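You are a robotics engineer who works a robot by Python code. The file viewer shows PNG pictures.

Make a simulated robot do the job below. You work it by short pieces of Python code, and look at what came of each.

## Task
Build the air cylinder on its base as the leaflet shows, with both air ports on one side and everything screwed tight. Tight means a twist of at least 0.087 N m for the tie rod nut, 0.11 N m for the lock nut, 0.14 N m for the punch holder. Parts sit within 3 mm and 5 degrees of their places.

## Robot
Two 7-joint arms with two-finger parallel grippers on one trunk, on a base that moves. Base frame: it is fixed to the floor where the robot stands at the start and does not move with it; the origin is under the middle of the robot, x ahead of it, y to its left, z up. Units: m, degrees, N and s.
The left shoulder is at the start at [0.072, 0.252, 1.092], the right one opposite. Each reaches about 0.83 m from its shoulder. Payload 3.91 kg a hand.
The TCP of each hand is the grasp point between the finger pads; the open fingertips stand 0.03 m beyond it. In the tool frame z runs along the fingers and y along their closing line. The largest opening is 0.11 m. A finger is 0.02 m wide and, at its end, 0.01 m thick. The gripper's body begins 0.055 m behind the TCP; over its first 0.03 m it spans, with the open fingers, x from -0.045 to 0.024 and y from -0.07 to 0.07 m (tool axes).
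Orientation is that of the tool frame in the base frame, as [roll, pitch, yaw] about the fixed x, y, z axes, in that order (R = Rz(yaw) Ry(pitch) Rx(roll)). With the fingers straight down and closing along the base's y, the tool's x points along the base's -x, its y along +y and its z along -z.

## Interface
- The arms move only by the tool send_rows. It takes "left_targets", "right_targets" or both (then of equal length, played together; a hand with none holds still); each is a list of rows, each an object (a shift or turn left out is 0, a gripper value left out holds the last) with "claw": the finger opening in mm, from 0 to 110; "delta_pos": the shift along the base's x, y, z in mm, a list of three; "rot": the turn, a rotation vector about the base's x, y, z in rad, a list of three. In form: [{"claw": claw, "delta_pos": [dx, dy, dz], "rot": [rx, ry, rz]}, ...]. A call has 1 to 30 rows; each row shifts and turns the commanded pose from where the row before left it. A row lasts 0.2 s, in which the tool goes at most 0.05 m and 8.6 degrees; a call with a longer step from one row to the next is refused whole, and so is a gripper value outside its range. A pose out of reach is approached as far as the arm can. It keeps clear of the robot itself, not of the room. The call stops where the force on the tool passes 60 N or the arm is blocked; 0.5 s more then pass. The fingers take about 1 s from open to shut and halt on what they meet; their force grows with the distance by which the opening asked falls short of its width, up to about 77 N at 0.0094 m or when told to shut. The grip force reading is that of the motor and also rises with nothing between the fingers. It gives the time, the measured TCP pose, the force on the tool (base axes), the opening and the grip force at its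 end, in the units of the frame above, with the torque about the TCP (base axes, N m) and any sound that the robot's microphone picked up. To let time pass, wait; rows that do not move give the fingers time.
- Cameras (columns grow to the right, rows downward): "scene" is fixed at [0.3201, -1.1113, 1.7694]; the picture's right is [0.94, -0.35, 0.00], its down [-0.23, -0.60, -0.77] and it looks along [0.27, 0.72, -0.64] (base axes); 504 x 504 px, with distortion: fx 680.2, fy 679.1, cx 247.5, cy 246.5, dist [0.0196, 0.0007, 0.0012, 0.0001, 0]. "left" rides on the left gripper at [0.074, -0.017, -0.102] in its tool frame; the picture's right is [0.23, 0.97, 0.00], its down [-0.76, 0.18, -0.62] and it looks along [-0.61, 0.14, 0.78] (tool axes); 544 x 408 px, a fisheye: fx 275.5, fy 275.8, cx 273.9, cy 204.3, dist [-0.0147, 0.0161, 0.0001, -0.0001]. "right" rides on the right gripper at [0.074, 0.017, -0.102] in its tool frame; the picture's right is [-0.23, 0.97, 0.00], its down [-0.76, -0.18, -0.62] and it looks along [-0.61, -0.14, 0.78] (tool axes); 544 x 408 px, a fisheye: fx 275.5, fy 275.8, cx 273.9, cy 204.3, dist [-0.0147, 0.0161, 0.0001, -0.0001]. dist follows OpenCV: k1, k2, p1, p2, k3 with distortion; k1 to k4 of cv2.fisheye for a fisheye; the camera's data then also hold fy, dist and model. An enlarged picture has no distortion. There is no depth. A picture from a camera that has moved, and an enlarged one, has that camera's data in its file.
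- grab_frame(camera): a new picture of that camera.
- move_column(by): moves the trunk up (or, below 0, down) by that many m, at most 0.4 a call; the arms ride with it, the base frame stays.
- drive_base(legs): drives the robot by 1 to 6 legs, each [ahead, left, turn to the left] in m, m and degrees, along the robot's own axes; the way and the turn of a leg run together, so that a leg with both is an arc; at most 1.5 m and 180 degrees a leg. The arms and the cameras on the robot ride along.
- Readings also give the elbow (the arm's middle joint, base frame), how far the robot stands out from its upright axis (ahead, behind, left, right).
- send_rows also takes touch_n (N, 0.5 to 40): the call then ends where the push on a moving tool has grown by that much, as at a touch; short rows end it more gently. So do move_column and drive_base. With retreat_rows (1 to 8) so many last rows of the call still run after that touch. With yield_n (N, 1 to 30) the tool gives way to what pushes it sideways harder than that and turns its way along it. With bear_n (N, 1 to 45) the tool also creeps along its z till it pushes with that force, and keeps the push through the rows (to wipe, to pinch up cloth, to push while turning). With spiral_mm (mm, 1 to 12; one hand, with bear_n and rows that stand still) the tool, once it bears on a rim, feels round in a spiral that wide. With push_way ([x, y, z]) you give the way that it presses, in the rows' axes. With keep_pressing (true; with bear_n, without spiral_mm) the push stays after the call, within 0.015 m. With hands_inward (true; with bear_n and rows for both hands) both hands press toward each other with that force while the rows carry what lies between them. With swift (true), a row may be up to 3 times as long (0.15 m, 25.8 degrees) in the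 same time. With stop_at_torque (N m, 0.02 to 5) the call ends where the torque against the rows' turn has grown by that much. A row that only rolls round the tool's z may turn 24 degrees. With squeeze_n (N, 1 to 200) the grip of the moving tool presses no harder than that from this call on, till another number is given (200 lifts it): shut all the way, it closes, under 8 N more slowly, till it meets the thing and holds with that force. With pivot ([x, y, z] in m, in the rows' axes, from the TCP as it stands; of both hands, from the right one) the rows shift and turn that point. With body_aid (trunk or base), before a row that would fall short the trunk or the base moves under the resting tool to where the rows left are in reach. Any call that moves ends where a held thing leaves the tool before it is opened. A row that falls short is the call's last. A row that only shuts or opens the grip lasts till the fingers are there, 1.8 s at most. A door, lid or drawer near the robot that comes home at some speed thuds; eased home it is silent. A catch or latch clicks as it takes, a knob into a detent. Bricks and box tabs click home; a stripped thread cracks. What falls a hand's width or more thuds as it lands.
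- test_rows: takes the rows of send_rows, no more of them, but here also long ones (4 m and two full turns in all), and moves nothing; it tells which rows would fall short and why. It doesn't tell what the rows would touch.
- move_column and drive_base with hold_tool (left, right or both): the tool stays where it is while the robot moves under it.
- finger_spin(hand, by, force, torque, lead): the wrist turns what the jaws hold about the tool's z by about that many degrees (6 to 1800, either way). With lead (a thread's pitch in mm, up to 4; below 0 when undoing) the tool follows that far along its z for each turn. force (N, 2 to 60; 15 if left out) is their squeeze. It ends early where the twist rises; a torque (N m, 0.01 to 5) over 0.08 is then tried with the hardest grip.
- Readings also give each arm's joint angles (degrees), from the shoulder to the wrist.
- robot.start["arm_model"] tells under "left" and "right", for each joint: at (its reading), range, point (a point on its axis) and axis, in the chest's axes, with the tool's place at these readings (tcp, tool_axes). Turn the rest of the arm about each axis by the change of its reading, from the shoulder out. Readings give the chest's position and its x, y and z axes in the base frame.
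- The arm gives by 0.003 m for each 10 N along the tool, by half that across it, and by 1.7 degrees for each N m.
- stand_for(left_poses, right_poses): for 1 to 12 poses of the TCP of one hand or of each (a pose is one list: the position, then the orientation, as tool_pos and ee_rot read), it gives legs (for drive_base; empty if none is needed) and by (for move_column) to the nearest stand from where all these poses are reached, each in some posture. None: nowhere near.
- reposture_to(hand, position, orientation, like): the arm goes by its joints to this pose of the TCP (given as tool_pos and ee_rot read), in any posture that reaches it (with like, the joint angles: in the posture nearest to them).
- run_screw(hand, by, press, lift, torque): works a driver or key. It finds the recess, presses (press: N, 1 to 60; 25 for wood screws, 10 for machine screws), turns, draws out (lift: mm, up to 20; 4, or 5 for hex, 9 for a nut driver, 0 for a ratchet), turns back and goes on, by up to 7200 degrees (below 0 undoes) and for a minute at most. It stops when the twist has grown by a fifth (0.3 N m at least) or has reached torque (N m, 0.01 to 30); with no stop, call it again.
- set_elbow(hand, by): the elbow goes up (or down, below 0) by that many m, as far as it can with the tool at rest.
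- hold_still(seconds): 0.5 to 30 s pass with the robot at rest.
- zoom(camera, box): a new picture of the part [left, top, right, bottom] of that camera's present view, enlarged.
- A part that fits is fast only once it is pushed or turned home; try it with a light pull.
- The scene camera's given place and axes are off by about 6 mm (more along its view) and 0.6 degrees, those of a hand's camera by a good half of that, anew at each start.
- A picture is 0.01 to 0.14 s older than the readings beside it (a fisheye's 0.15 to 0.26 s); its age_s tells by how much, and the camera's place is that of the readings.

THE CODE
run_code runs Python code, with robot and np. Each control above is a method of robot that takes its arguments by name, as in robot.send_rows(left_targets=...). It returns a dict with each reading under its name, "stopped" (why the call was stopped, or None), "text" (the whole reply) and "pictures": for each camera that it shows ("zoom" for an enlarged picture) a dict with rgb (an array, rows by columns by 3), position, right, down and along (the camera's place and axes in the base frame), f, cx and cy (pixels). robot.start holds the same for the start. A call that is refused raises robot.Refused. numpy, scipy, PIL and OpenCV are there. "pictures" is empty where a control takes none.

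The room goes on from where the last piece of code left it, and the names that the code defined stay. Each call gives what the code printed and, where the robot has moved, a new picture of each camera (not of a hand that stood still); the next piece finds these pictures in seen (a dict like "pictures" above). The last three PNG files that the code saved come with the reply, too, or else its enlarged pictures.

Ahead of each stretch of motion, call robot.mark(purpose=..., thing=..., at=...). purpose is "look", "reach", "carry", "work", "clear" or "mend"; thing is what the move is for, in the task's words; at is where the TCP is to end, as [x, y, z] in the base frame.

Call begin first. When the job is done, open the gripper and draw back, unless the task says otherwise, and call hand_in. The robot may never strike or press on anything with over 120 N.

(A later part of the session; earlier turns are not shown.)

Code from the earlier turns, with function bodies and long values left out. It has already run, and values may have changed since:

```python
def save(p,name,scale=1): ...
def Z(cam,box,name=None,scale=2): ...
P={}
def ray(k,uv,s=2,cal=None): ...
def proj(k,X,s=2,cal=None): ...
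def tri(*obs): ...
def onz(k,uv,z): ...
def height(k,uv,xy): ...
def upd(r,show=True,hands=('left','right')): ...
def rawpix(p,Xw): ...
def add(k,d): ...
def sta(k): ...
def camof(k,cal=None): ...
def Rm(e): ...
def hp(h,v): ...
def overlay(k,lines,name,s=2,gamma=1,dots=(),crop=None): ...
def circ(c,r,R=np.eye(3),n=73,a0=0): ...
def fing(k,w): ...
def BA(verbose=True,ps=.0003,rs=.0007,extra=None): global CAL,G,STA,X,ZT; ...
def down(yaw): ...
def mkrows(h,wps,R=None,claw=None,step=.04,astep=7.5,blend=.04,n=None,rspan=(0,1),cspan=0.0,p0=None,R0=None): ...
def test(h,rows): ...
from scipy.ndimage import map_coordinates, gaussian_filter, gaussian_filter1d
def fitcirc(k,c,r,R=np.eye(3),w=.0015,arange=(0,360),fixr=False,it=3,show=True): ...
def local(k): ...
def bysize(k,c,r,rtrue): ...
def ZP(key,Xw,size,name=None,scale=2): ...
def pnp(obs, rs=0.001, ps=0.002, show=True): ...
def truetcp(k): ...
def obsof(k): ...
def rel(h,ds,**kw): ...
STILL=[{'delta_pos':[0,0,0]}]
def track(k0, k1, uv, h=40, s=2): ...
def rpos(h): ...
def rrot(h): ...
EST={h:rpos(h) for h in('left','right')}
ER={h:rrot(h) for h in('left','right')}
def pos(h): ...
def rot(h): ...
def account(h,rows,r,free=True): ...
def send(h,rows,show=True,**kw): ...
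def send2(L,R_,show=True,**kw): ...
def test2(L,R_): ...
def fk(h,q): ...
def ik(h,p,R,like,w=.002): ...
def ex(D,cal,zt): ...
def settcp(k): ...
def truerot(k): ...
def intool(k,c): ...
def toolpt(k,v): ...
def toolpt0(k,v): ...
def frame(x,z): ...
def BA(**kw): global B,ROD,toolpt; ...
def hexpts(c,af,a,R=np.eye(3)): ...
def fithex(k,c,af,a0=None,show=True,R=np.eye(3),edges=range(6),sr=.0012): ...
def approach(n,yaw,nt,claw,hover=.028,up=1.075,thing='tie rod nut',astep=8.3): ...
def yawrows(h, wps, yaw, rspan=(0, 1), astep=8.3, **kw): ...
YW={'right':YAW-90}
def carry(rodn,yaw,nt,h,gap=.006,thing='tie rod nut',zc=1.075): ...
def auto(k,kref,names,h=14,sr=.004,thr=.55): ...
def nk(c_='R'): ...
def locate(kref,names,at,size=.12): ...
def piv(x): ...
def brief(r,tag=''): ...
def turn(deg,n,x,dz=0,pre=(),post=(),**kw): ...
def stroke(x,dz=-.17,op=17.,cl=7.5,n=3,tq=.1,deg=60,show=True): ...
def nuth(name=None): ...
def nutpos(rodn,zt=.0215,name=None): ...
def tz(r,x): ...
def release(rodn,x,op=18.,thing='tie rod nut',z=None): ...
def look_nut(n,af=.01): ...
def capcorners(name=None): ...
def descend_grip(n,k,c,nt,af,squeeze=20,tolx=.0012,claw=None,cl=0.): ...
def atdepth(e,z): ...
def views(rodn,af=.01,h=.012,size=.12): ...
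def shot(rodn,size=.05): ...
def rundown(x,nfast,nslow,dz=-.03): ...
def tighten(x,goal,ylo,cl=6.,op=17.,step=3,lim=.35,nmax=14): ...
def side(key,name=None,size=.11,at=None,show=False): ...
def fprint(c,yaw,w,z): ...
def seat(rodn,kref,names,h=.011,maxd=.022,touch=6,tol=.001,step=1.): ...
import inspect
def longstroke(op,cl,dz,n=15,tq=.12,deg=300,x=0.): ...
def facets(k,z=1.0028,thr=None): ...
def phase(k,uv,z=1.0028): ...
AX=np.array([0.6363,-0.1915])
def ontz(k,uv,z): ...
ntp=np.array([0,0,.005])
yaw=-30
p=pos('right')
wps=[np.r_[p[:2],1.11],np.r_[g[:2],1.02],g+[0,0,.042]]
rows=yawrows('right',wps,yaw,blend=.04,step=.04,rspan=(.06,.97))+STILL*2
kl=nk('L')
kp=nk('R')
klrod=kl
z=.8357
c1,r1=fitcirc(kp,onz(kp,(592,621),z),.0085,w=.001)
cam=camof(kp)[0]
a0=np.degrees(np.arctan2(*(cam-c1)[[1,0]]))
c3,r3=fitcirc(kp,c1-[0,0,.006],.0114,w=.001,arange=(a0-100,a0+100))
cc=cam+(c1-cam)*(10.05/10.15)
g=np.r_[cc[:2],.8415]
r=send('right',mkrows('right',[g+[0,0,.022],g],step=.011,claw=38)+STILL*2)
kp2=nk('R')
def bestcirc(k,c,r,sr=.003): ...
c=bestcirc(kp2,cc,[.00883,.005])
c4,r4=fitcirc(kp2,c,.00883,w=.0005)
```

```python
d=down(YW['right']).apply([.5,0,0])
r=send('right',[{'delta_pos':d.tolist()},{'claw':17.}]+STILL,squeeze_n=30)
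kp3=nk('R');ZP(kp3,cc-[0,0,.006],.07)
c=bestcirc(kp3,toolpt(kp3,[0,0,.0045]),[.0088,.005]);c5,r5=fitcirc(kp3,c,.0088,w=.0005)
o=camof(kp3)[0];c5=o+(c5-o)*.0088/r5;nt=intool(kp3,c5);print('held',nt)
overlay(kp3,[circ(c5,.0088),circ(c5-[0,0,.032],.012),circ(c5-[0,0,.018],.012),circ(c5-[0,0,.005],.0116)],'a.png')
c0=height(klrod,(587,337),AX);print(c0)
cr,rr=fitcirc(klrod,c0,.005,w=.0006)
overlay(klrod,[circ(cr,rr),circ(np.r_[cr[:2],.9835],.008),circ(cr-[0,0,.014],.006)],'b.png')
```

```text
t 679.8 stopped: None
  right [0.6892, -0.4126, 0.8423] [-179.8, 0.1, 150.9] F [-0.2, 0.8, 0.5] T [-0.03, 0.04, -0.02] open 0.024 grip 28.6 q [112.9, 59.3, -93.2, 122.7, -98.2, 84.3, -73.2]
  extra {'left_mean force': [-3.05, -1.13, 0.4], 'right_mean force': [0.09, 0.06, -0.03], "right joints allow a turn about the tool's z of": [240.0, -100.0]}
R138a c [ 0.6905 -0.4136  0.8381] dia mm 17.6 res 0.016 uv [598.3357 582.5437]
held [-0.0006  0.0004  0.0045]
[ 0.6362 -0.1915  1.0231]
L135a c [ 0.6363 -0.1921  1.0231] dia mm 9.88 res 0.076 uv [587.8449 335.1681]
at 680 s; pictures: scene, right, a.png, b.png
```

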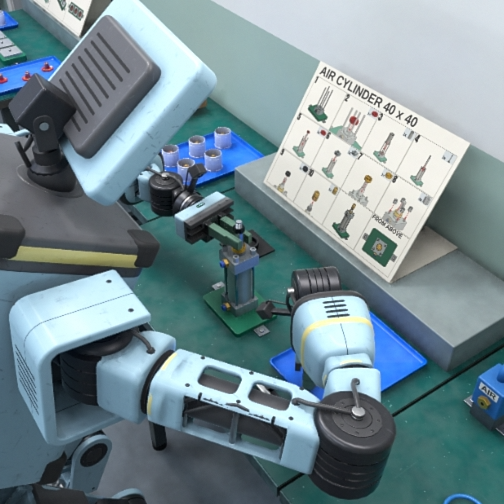

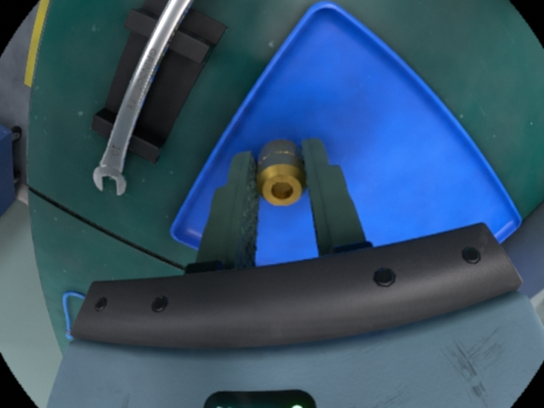

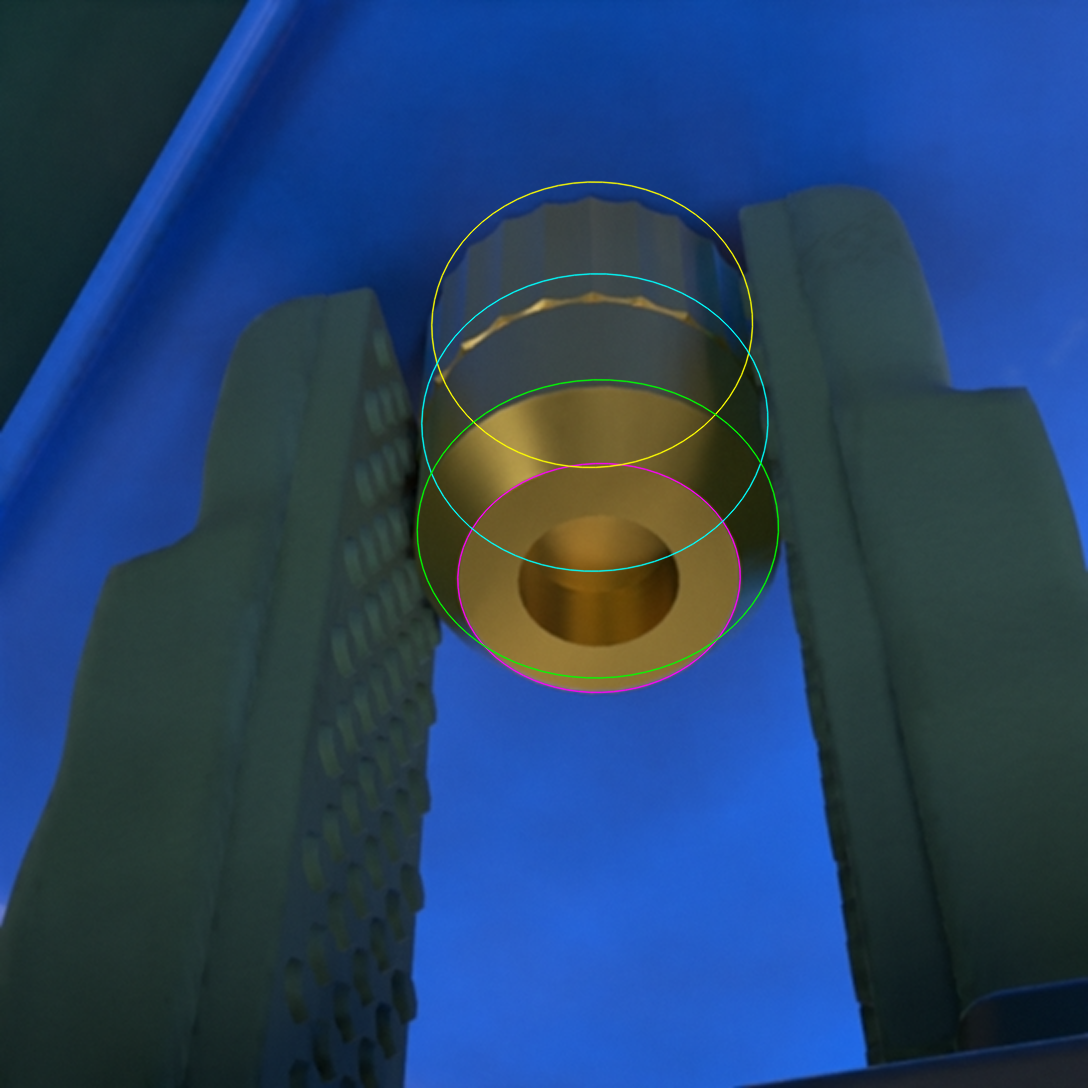

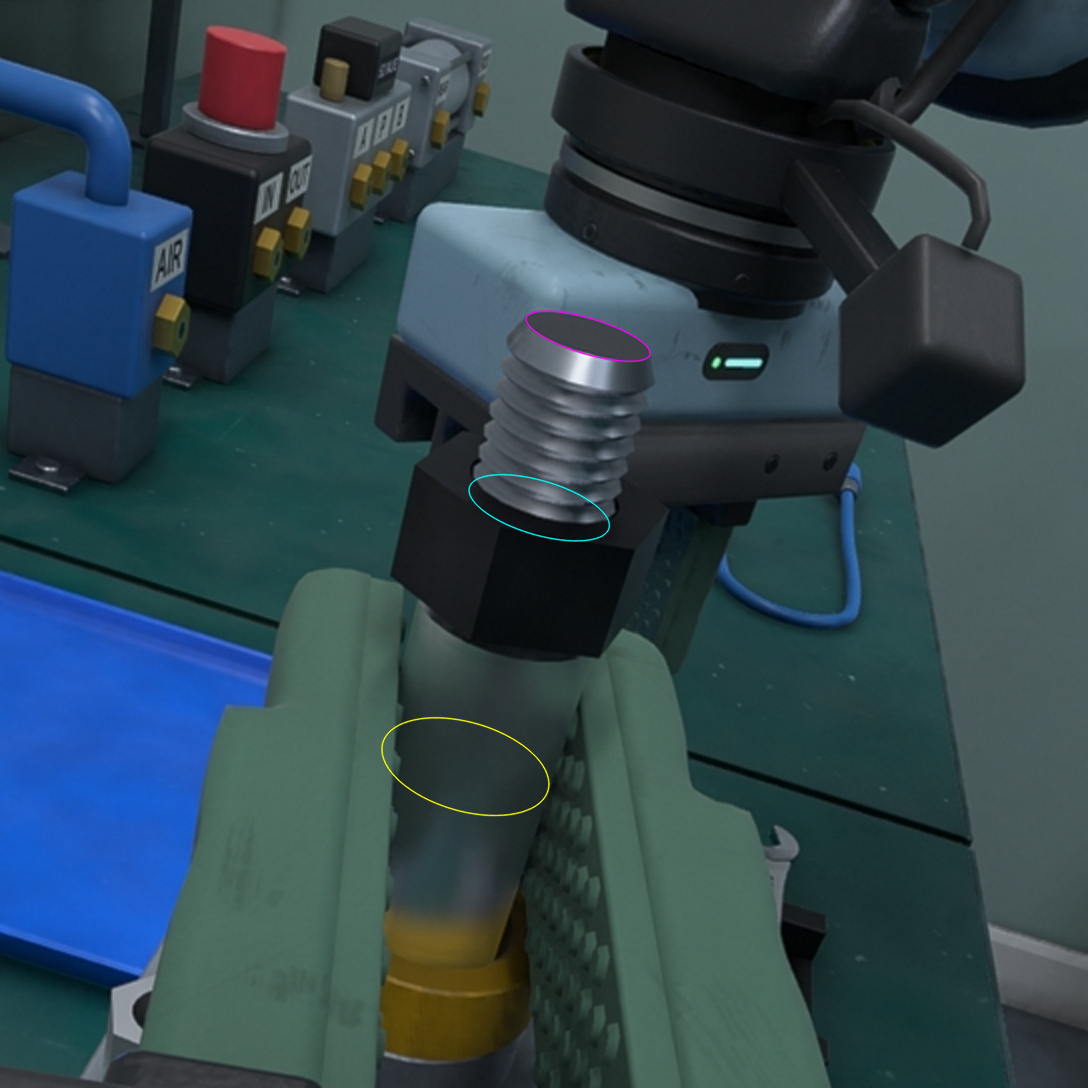

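```python
c5=o+(c5-o)*1.012;nt=intool(kp3,c5);print(nt);HP=.030
X['rodup']=np.array([0.6362,-0.1917,1.0231])
r=carry('rodup',74,nt,HP,gap=.006,thing='punch holder',zc=1.0)
print(r['left_contact_force'],r['left_tool_pos'])
kl=nk('L');ZP(kl,np.r_[AX,1.025],.07,'a.png')
kr=nk('R');ZP(kr,np.r_[AX,1.01],.11,'b.png')
```

```text
[-0.0015  0.0002  0.0057]
test: every row is in reach
t 684.7 stopped: None
  right [0.6354, -0.1914, 1.0631] [-179.9, 0.2, -105.6] F [0.2, 0.8, -1.3] T [0.07, 0.03, 0.01] open 0.024 grip 28.8 q [135.9, 19.2, -79.7, 103.1, -71.9, 101.1, -153.4]
  extra {'left_mean force': [-3.18, -1.18, -0.01], 'right_mean force': [-0.13, 0.14, -0.98], "right joints allow a turn about the tool's z of": [340.0, -20.0]}
tgt [ 0.636  -0.1932  1.0648]
[-3.6, -0.8, -0.4] [0.6322, -0.1795, 0.9819]
at 685 s; pictures: scene, right, left, a.png, b.png
```

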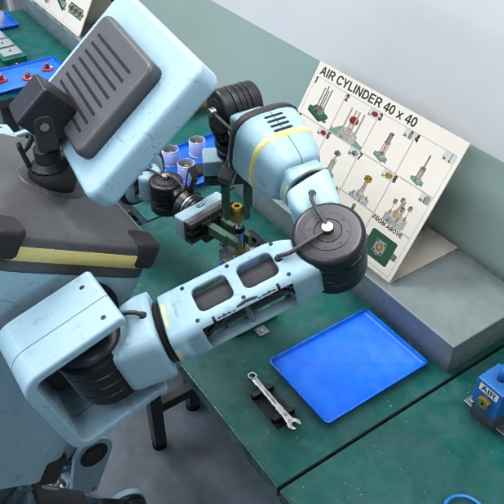

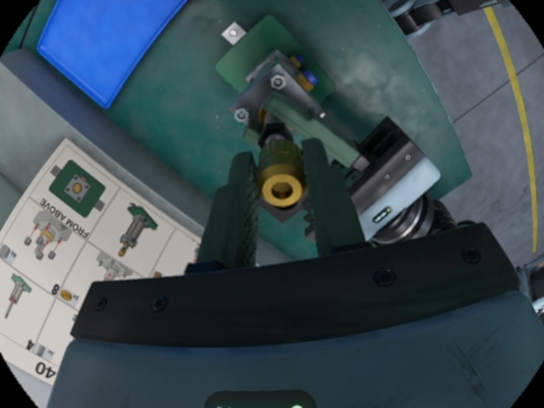

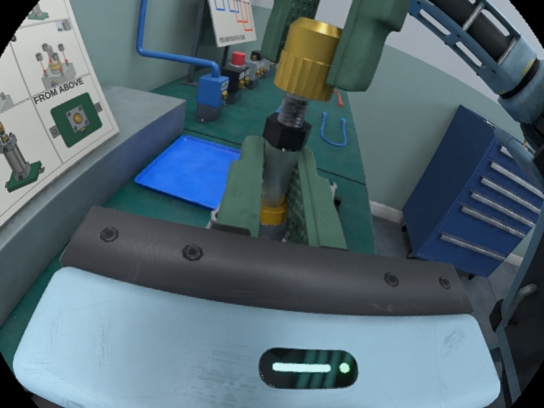

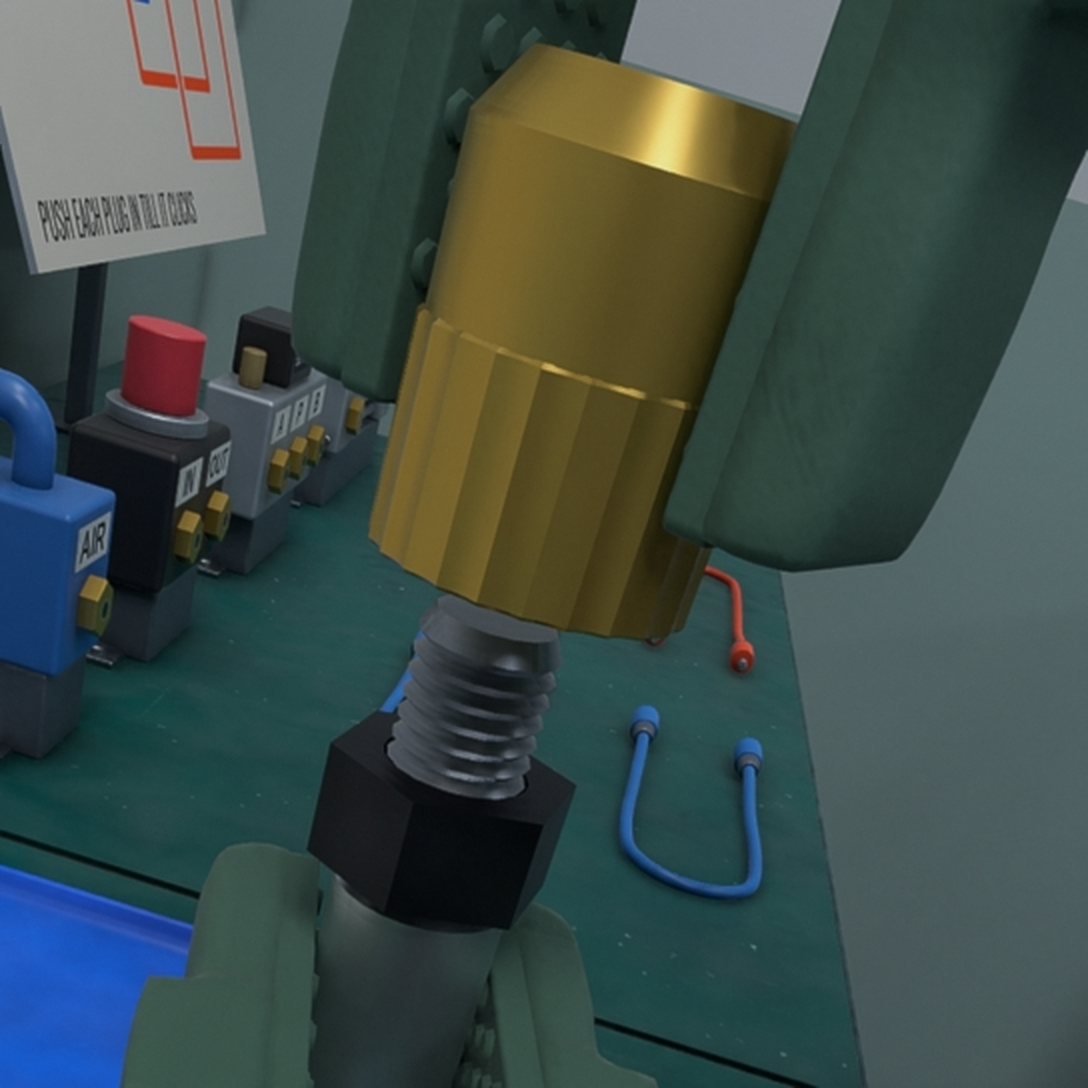

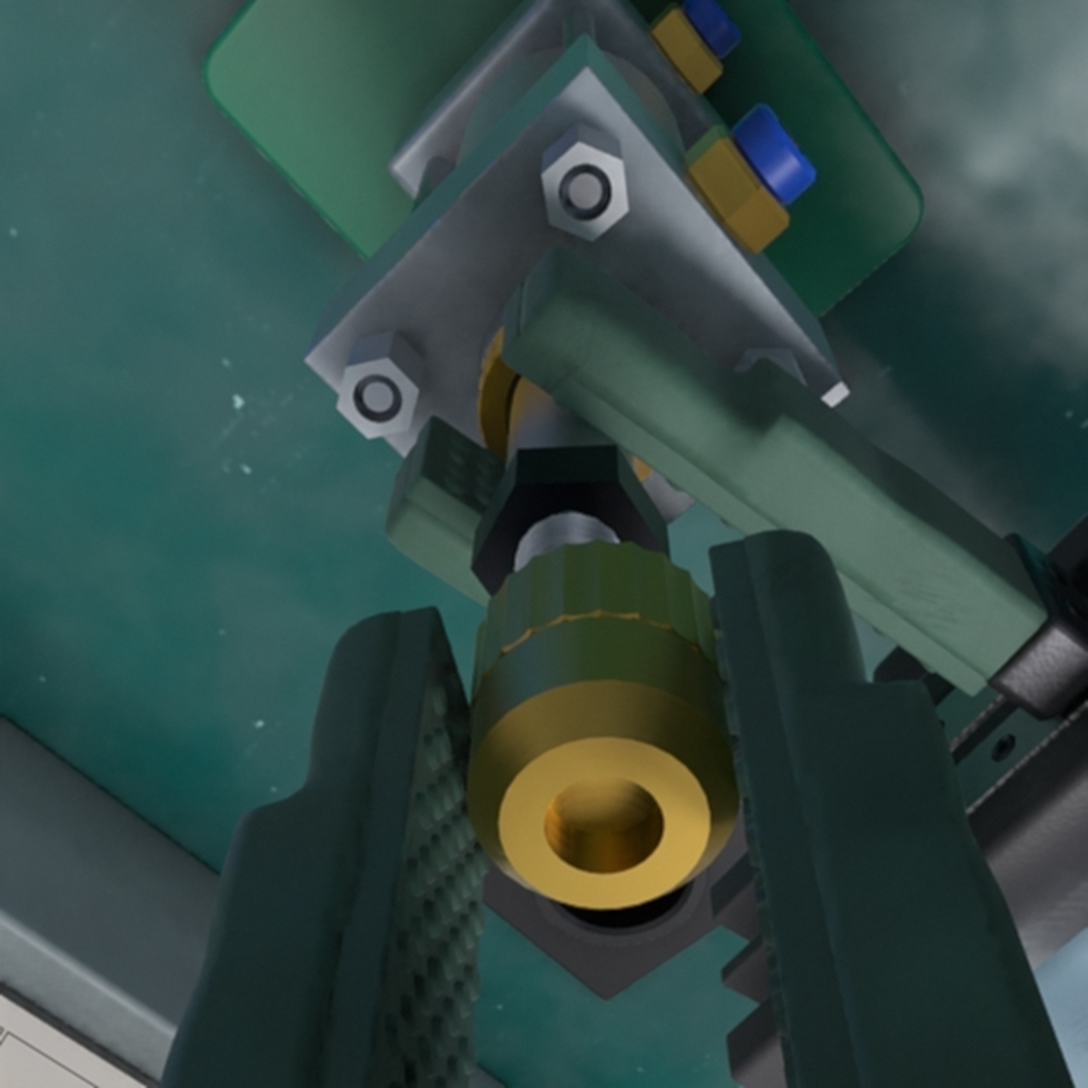

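```python
T=pnp({kr:{'rNR':(586,190),'rFR':(378,398),'kNR':(586,68),'kFR':(304,360),'kNL':(849,391)}});print(T,rpos('right'))
hb=toolpt(kr,nt+[0,0,HP]);print('holder bottom',hb,hb-X['rodup'])
ct,rt=fitcirc(kr,toolpt(kr,nt),.0089,w=.0005)
# nut top corners in the right picture
a,b=onz(kr,(514,484),1.0105),onz(kr,(617,483),1.0105);m=(a+b)/2;n_=np.cross(b-a,[0,0,1]);n_/=np.linalg.norm(n_);n_*=np.sign(n_@(X['rodup']-m));cn=m+n_*.0095;print('nut',cn,np.linalg.norm(b-a))
def leftoff(kl,rodtop,hb,R=.01245):
    cr,_=fitcirc(kl,rodtop,.005,w=.0006,fixr=True,arange=(20,210),show=False);return cr
c0=height(kl,(497,617),AX);print('rod top (left cam)',c0,intool(kl,c0))
zt=intool(kl,c0)[2]
print('holder edges',[ontz(kl,uv,zt) for uv in [(369,532),(688,622),(417,310)]])
overlay(kl,[circ(c0,.005),circ(c0+hb-np.r_[cn[:2],1.0231],.01245),circ(c0+toolpt(kr,nt)-np.r_[cn[:2],1.0231],.0089)],'a.png')
```

```text
pnp [ 0.1399 -0.1434 -0.5262 -0.392   0.1333  1.5559] res [ 0.8  2.7  0.1  0.8  1.  -3.5 -0.4  1.  -4.6 -8.7]
[ 0.6345 -0.192   1.0629] [ 0.6354 -0.1914  1.0631]
holder bottom [ 0.6348 -0.1905  1.0272] [-0.0014  0.0012  0.0041]
R140a c [ 0.6347 -0.1905  1.0572] dia mm 17.92 res 0.031 uv [603.9513 826.7153]
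nut [ 0.6371 -0.1928  1.0105] 0.010781376966535814
rod top (left cam) [ 0.6363 -0.1915  1.0228] [ 0.0412 -0.0004  0.0125]
holder edges [array([ 0.0449, -0.0117,  0.0125]), array([0.0443, 0.0145, 0.0125]), array([ 0.0597, -0.0117,  0.0125])]
at 685 s; pictures: a.png
```

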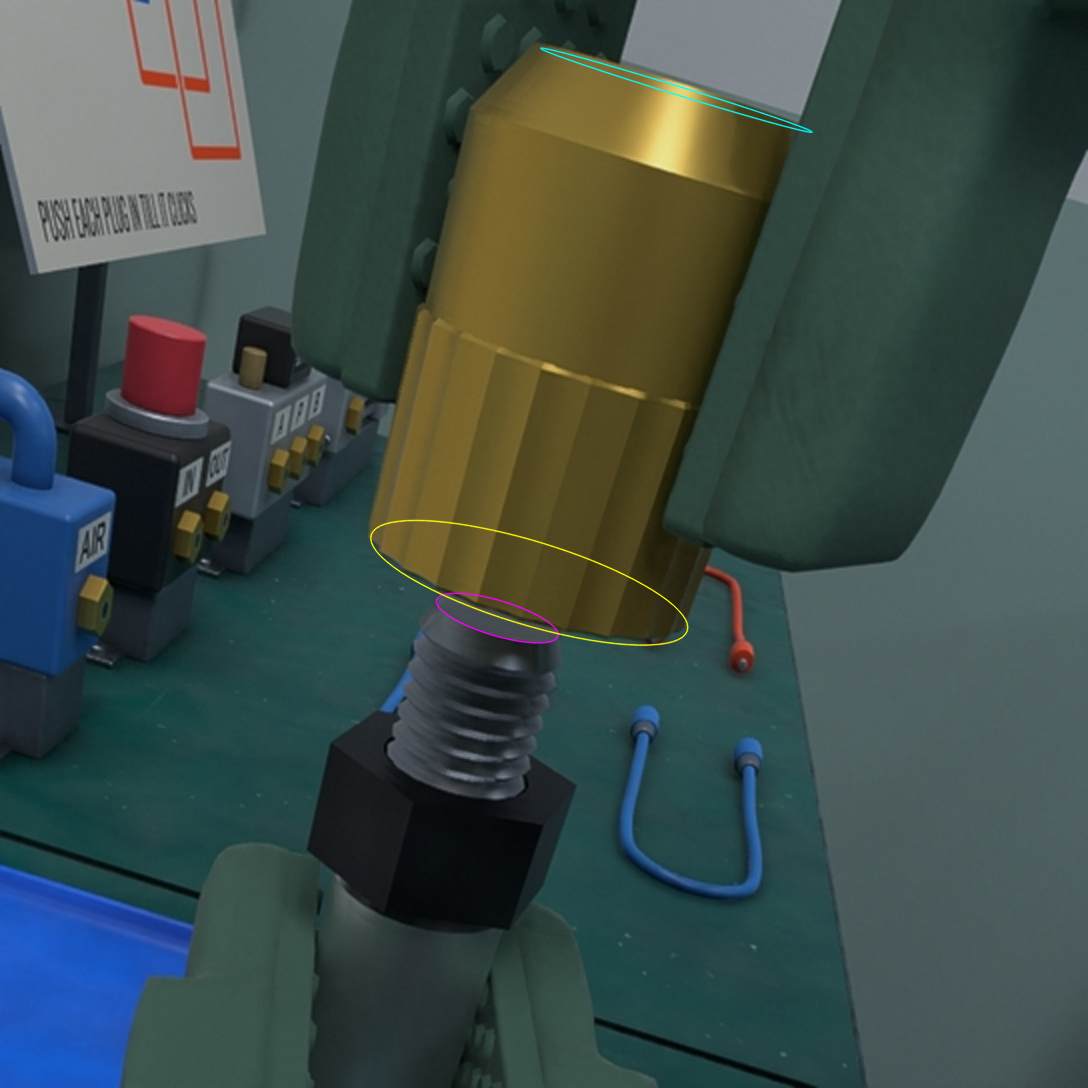

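```python
e=hb-cn;kr_ref=kr;cn0=cn.copy()
r=send('right',[{'delta_pos':[-e[0]*400,-e[1]*400,-.4]}]*2+STILL*2,show=False);brief(r)
def check():
    kl=nk('L');ZP(kl,np.r_[AX,1.025],.07,'a.png')
    kr=nk('R');ZP(kr,np.r_[AX,1.01],.11)
    T=pnp({kr:auto(kr,kr_ref,['rNR','rFR','kNR','kFR','kNL'])});EST['right']=T.copy()
    hb=toolpt(kr,nt+[0,0,HP]);e=hb-np.r_[cn0[:2],1.0231];print('offset',e)
    c=toolpt(kl,[0.0412,-0.0004,0.0125])
    overlay(kl,[circ(c,.005),circ(c+[0,0,e[2]],.01245)],'a.png')
    overlay(kr,[circ(cn0,.0095),circ(cn0,.006)],'b.png',crop=(350,350,850,950),gamma=.7)
    return e
e=check()
```

```text
t 685.6 p [0.6362, -0.1938, 1.0649] yaw 74.3 F [0.22, 0.02, -1.18] T [0.0, 0.04, 0.03] open 0.024 grip 29.1  
pnp [ 0.0799  0.5157 -0.4745  1.5551  0.185   1.4412] res [-1.1  0.6  0.3 -0.  -0.6  0.7 -0.  -0.3  3.3 -1.6]
offset [-0.0007  0.001   0.0043]
at 686 s; pictures: scene, a.png, b.png
```

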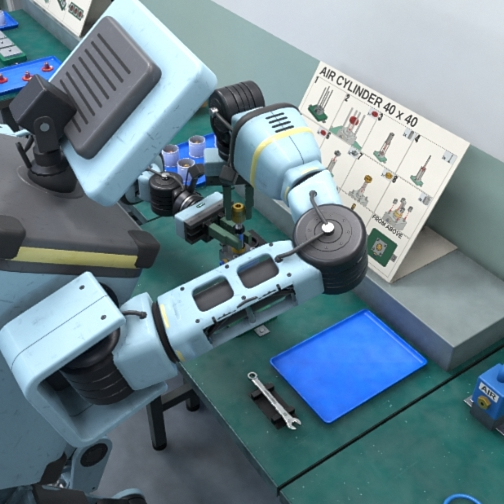

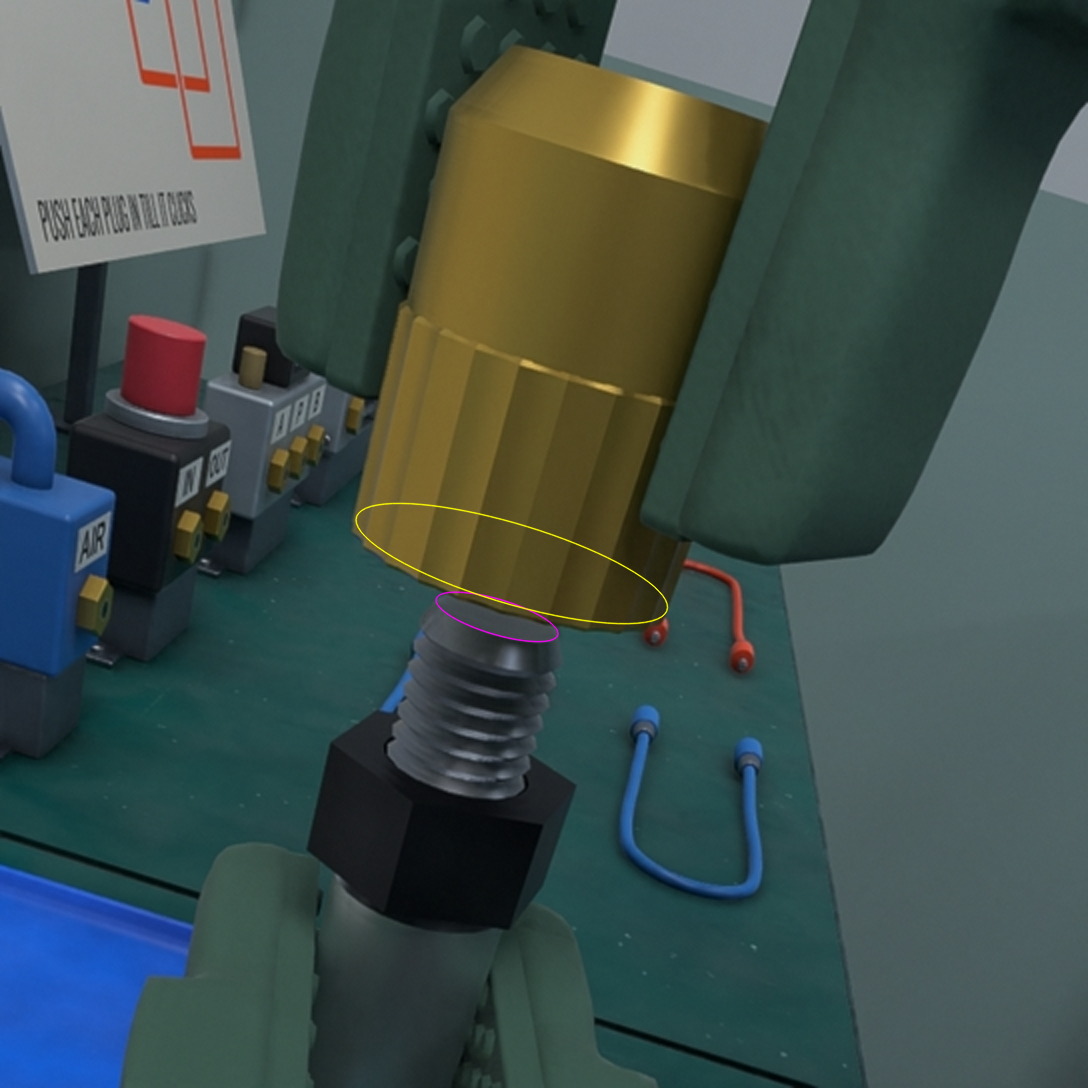

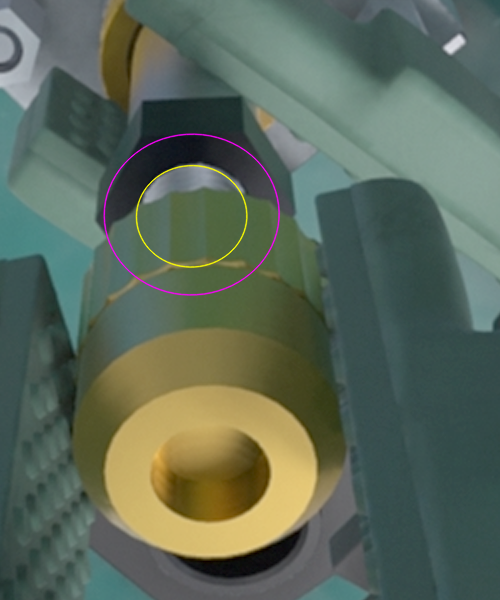

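```python
r=send('right',[{'delta_pos':[.15,-.45,-1]}]+[{'delta_pos':[0,0,-1.]}]*17,touch_n=5,show=False);brief(r,'seat');print(r['left_contact_force'])
e=check()
```

```text
STOP stopped in row 14 (right hand): the force on the tool changed by as much as was asked; the commanded pose now lies on the row's line, as far along as the tool got
seat t 688.9 p [0.6371, -0.1947, 1.0537] yaw 74.3 F [0.5, 0.1, -1.0] T [-0.02, 0.02, -0.02] open 0.0239 grip 28.0  stopped in row 14 (right hand): the force on the tool changed by as much as was asked; the commanded pose now 
[-1.0, -0.9, 0.2]
miss kNL 0.37
pnp [-0.0641  0.216  -0.2733  0.8939  0.1879  2.6711] res [-0.3 -0.1  0.7  0.1 -0.5 -0.3  0.3  0.3]
offset [-0.0007  0.0004 -0.007 ]
at 689 s; pictures: scene, right, left, a.png, b.png
```

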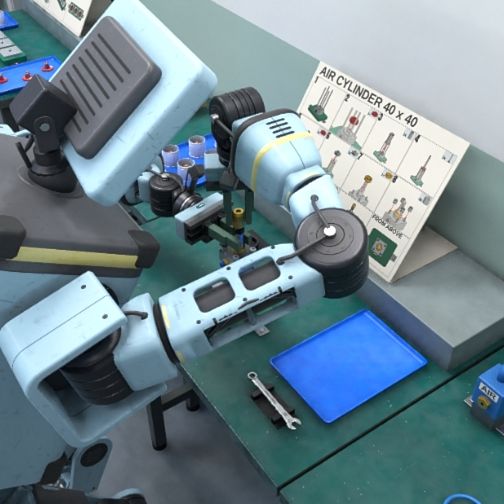

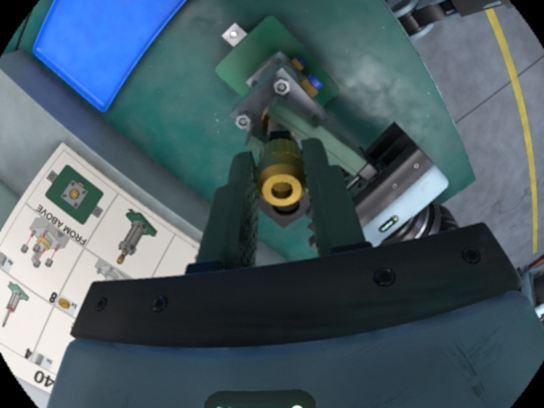

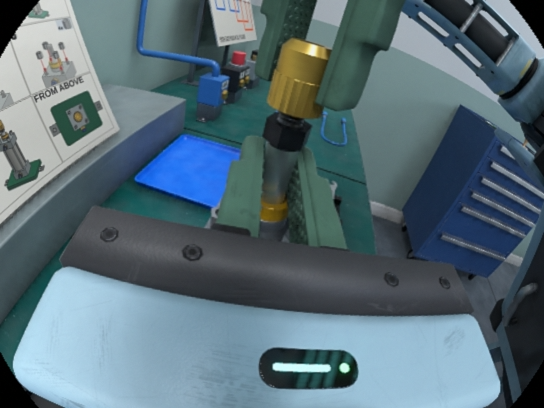

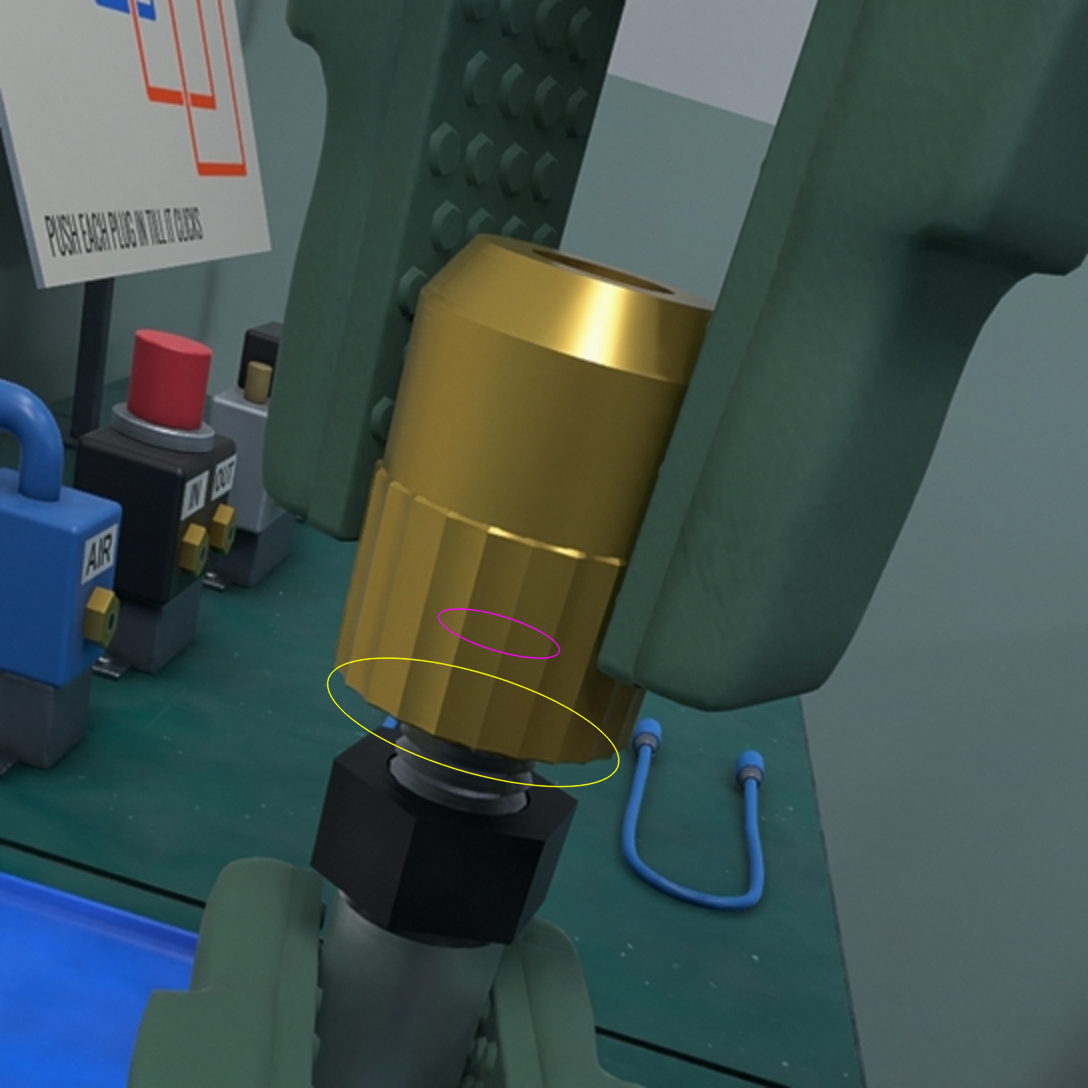

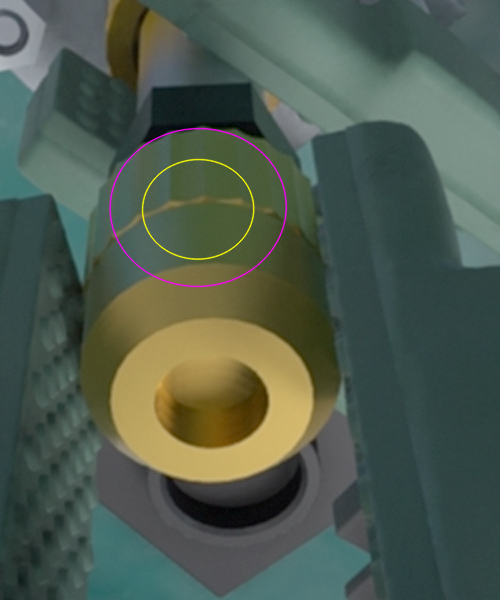

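```python
robot.mark(purpose='work',thing='punch holder',at=[0.6365,-0.193,1.047])
xo=-.0015
r=turn(-300,20,xo,pre=[{'delta_pos':[0,0,-.7]}],post=STILL*2,stop_at_torque=.15);brief(r,'turn');print(YW,r['left_contact_force'],r['left_tool_pos'])
kl=nk('L');ZP(kl,np.r_[AX,1.02],.07,'a.png')
```

```text
turn t 693.5 p [0.6387, -0.194, 1.0533] yaw 134.1 F [2.18, 1.17, -1.5] T [0.02, 0.01, -0.01] open 0.0235 grip 25.0  
{'right': -226} [-2.0, -1.7, 0.2] [0.6307, -0.1793, 0.9809]
at 694 s; pictures: scene, right, left, a.png
```

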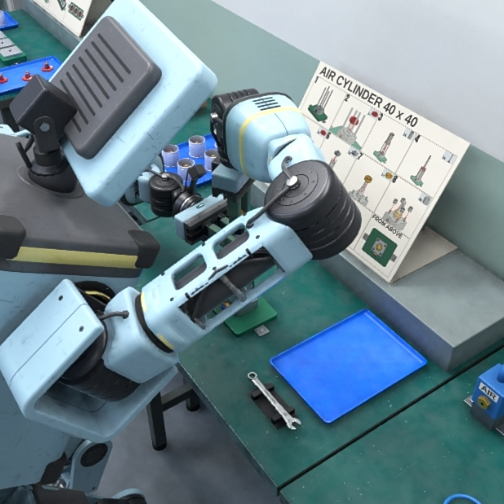

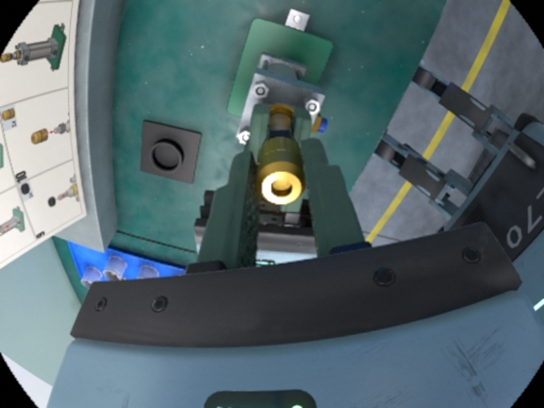

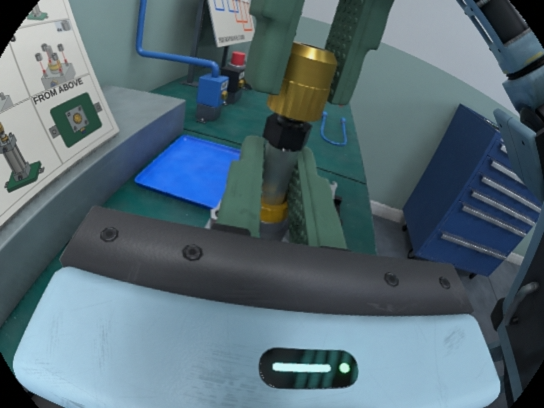

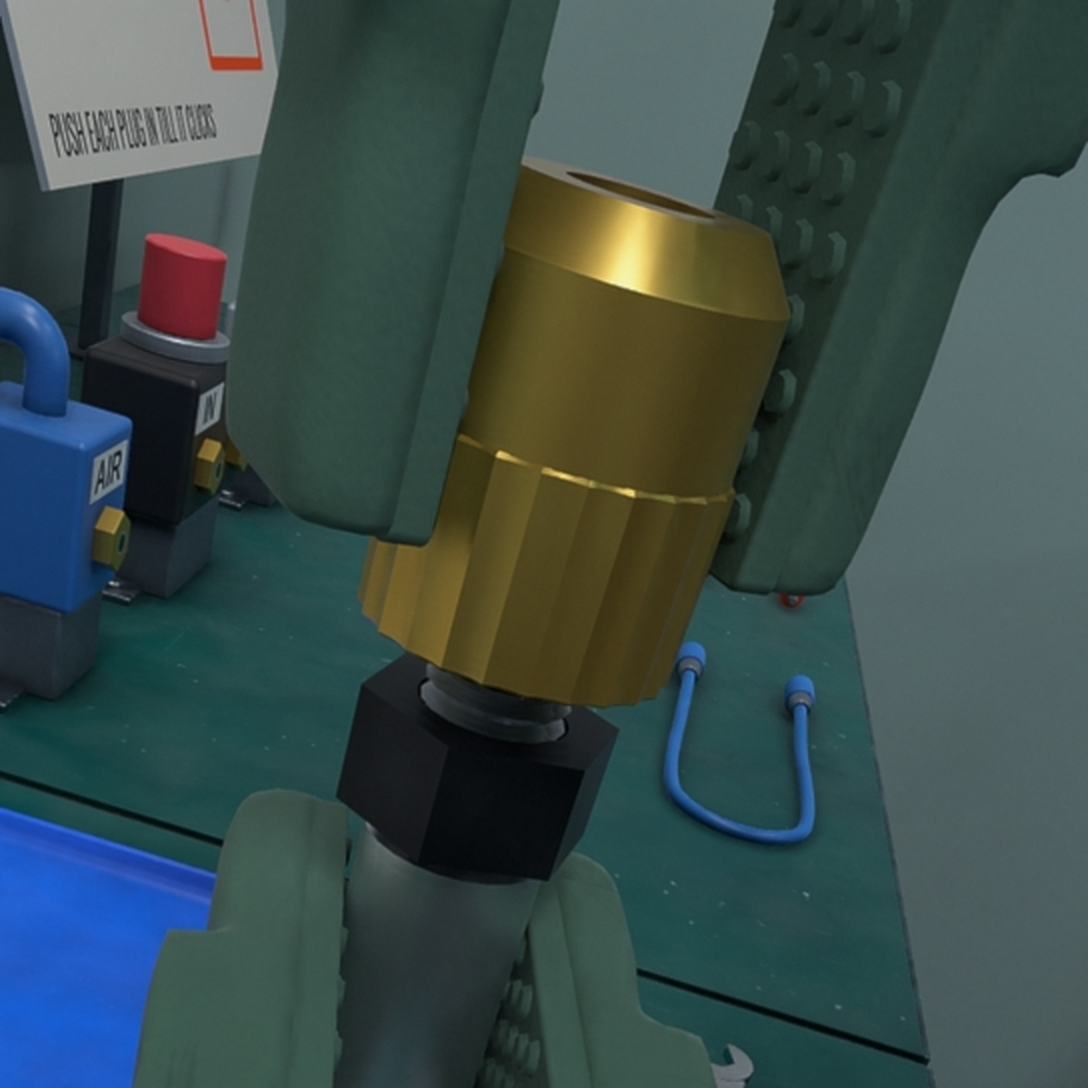

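```python
def held():
    k=nk('R');ZP(k,rpos('right')-[0,0,.012],.07)
    c=bestcirc(k,toolpt(k,nt),[.0089,.00505]);c,rr=fitcirc(k,c,.0089,w=.0005,show=False);v=intool(k,bysize(k,c,rr,.0089));print('held',v);return v
v=held();xo=float(np.clip(v[0],-.002,.001))
for i in range(2):
    r=longstroke(33.,17.,-1.2,x=xo,tq=.14);print(r['left_contact_force'],r['left_tool_pos'])
    if r['stopped']: break
v=held()
kl=nk('L');ZP(kl,np.r_[AX,1.02],.07,'a.png')
```

```text
held [0.0002 0.0004 0.0052]
back t 697.8 p [0.6377, -0.1934, 1.0515] yaw 74.7 F [-1.1, 0.0, 0.4] T [0.03, 0.04, -0.03] open 0.0243 grip 22.2  
turn t 701.2 p [0.6386, -0.1941, 1.051] yaw 134.4 F [-0.8, 1.5, -0.7] T [0.05, -0.02, 0.0] open 0.0239 grip 28.3 pop 
[1.3, -2.2, -0.7] [0.6312, -0.1805, 0.9811]
back t 705.6 p [0.638, -0.1936, 1.051] yaw 74.4 F [-0.1, -0.1, 0.5] T [0.03, -0.01, 0.01] open 0.0243 grip 24.7  
turn t 709.1 p [0.6377, -0.1935, 1.049] yaw 134.2 F [2.1, 0.6, -0.1] T [-0.02, 0.01, 0.02] open 0.0243 grip 23.9  
[-2.1, -1.8, -0.3] [0.6312, -0.1801, 0.9805]
held [0.0016 0.0005 0.0049]
at 709 s; pictures: scene, left, a.png
```

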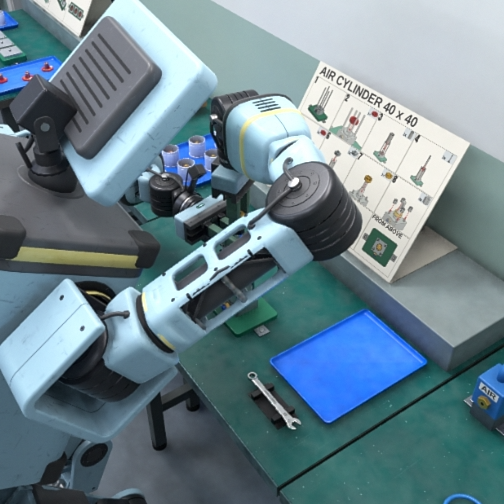

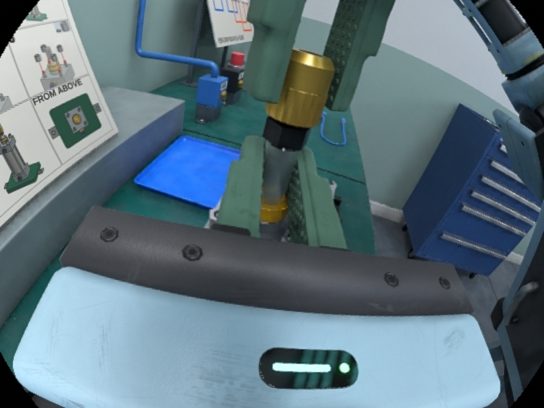

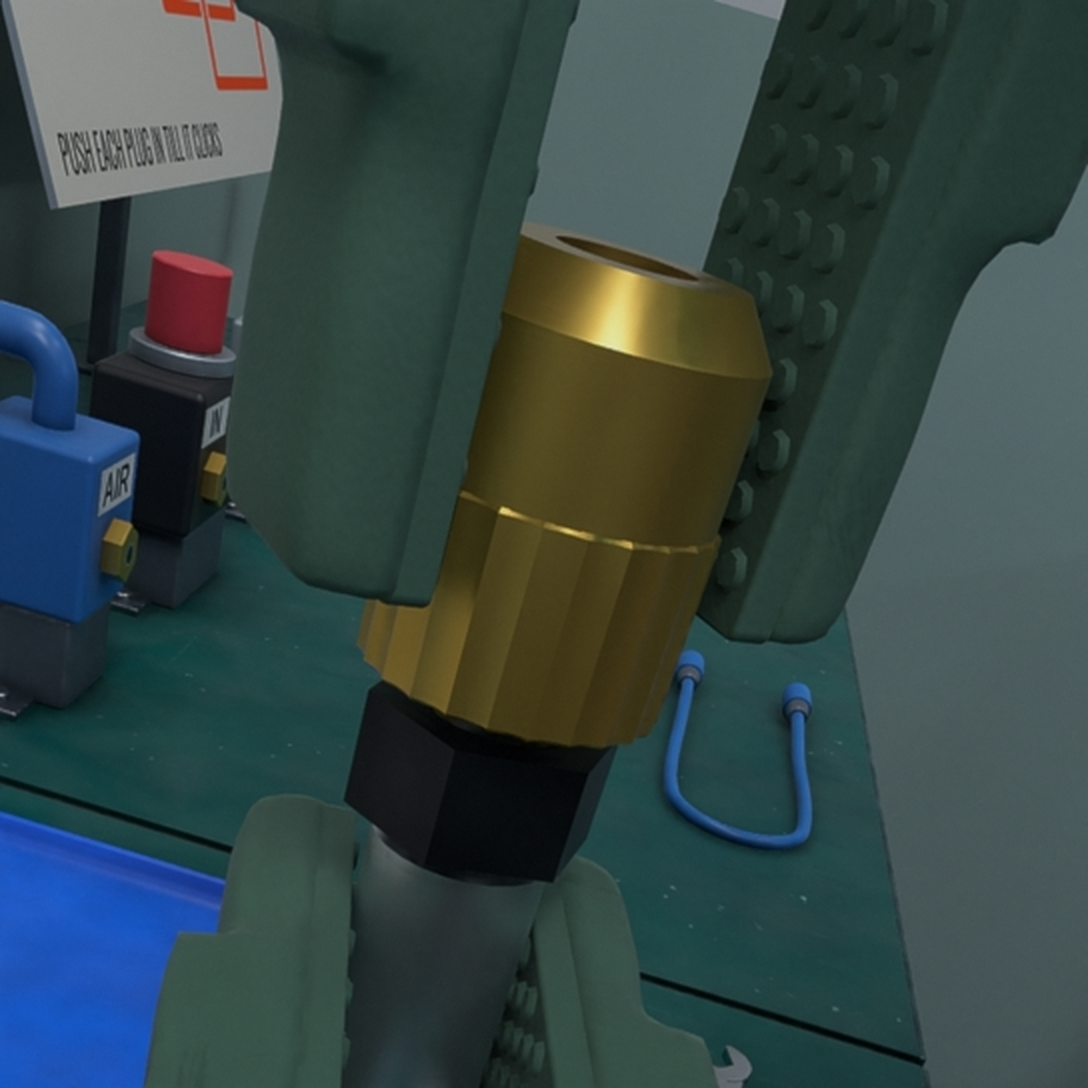

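```python
ky=nk('L');ZP(ky,np.r_[AX,.968],.06,'a.png')
ky2=nk('R');ZP(ky2,np.r_[AX,.968],.08,'b.png')
ZP('Sy1',np.r_[AX,.95],.28,'c.png');
```

```text
at 709 s; pictures: a.png, b.png, c.png
```

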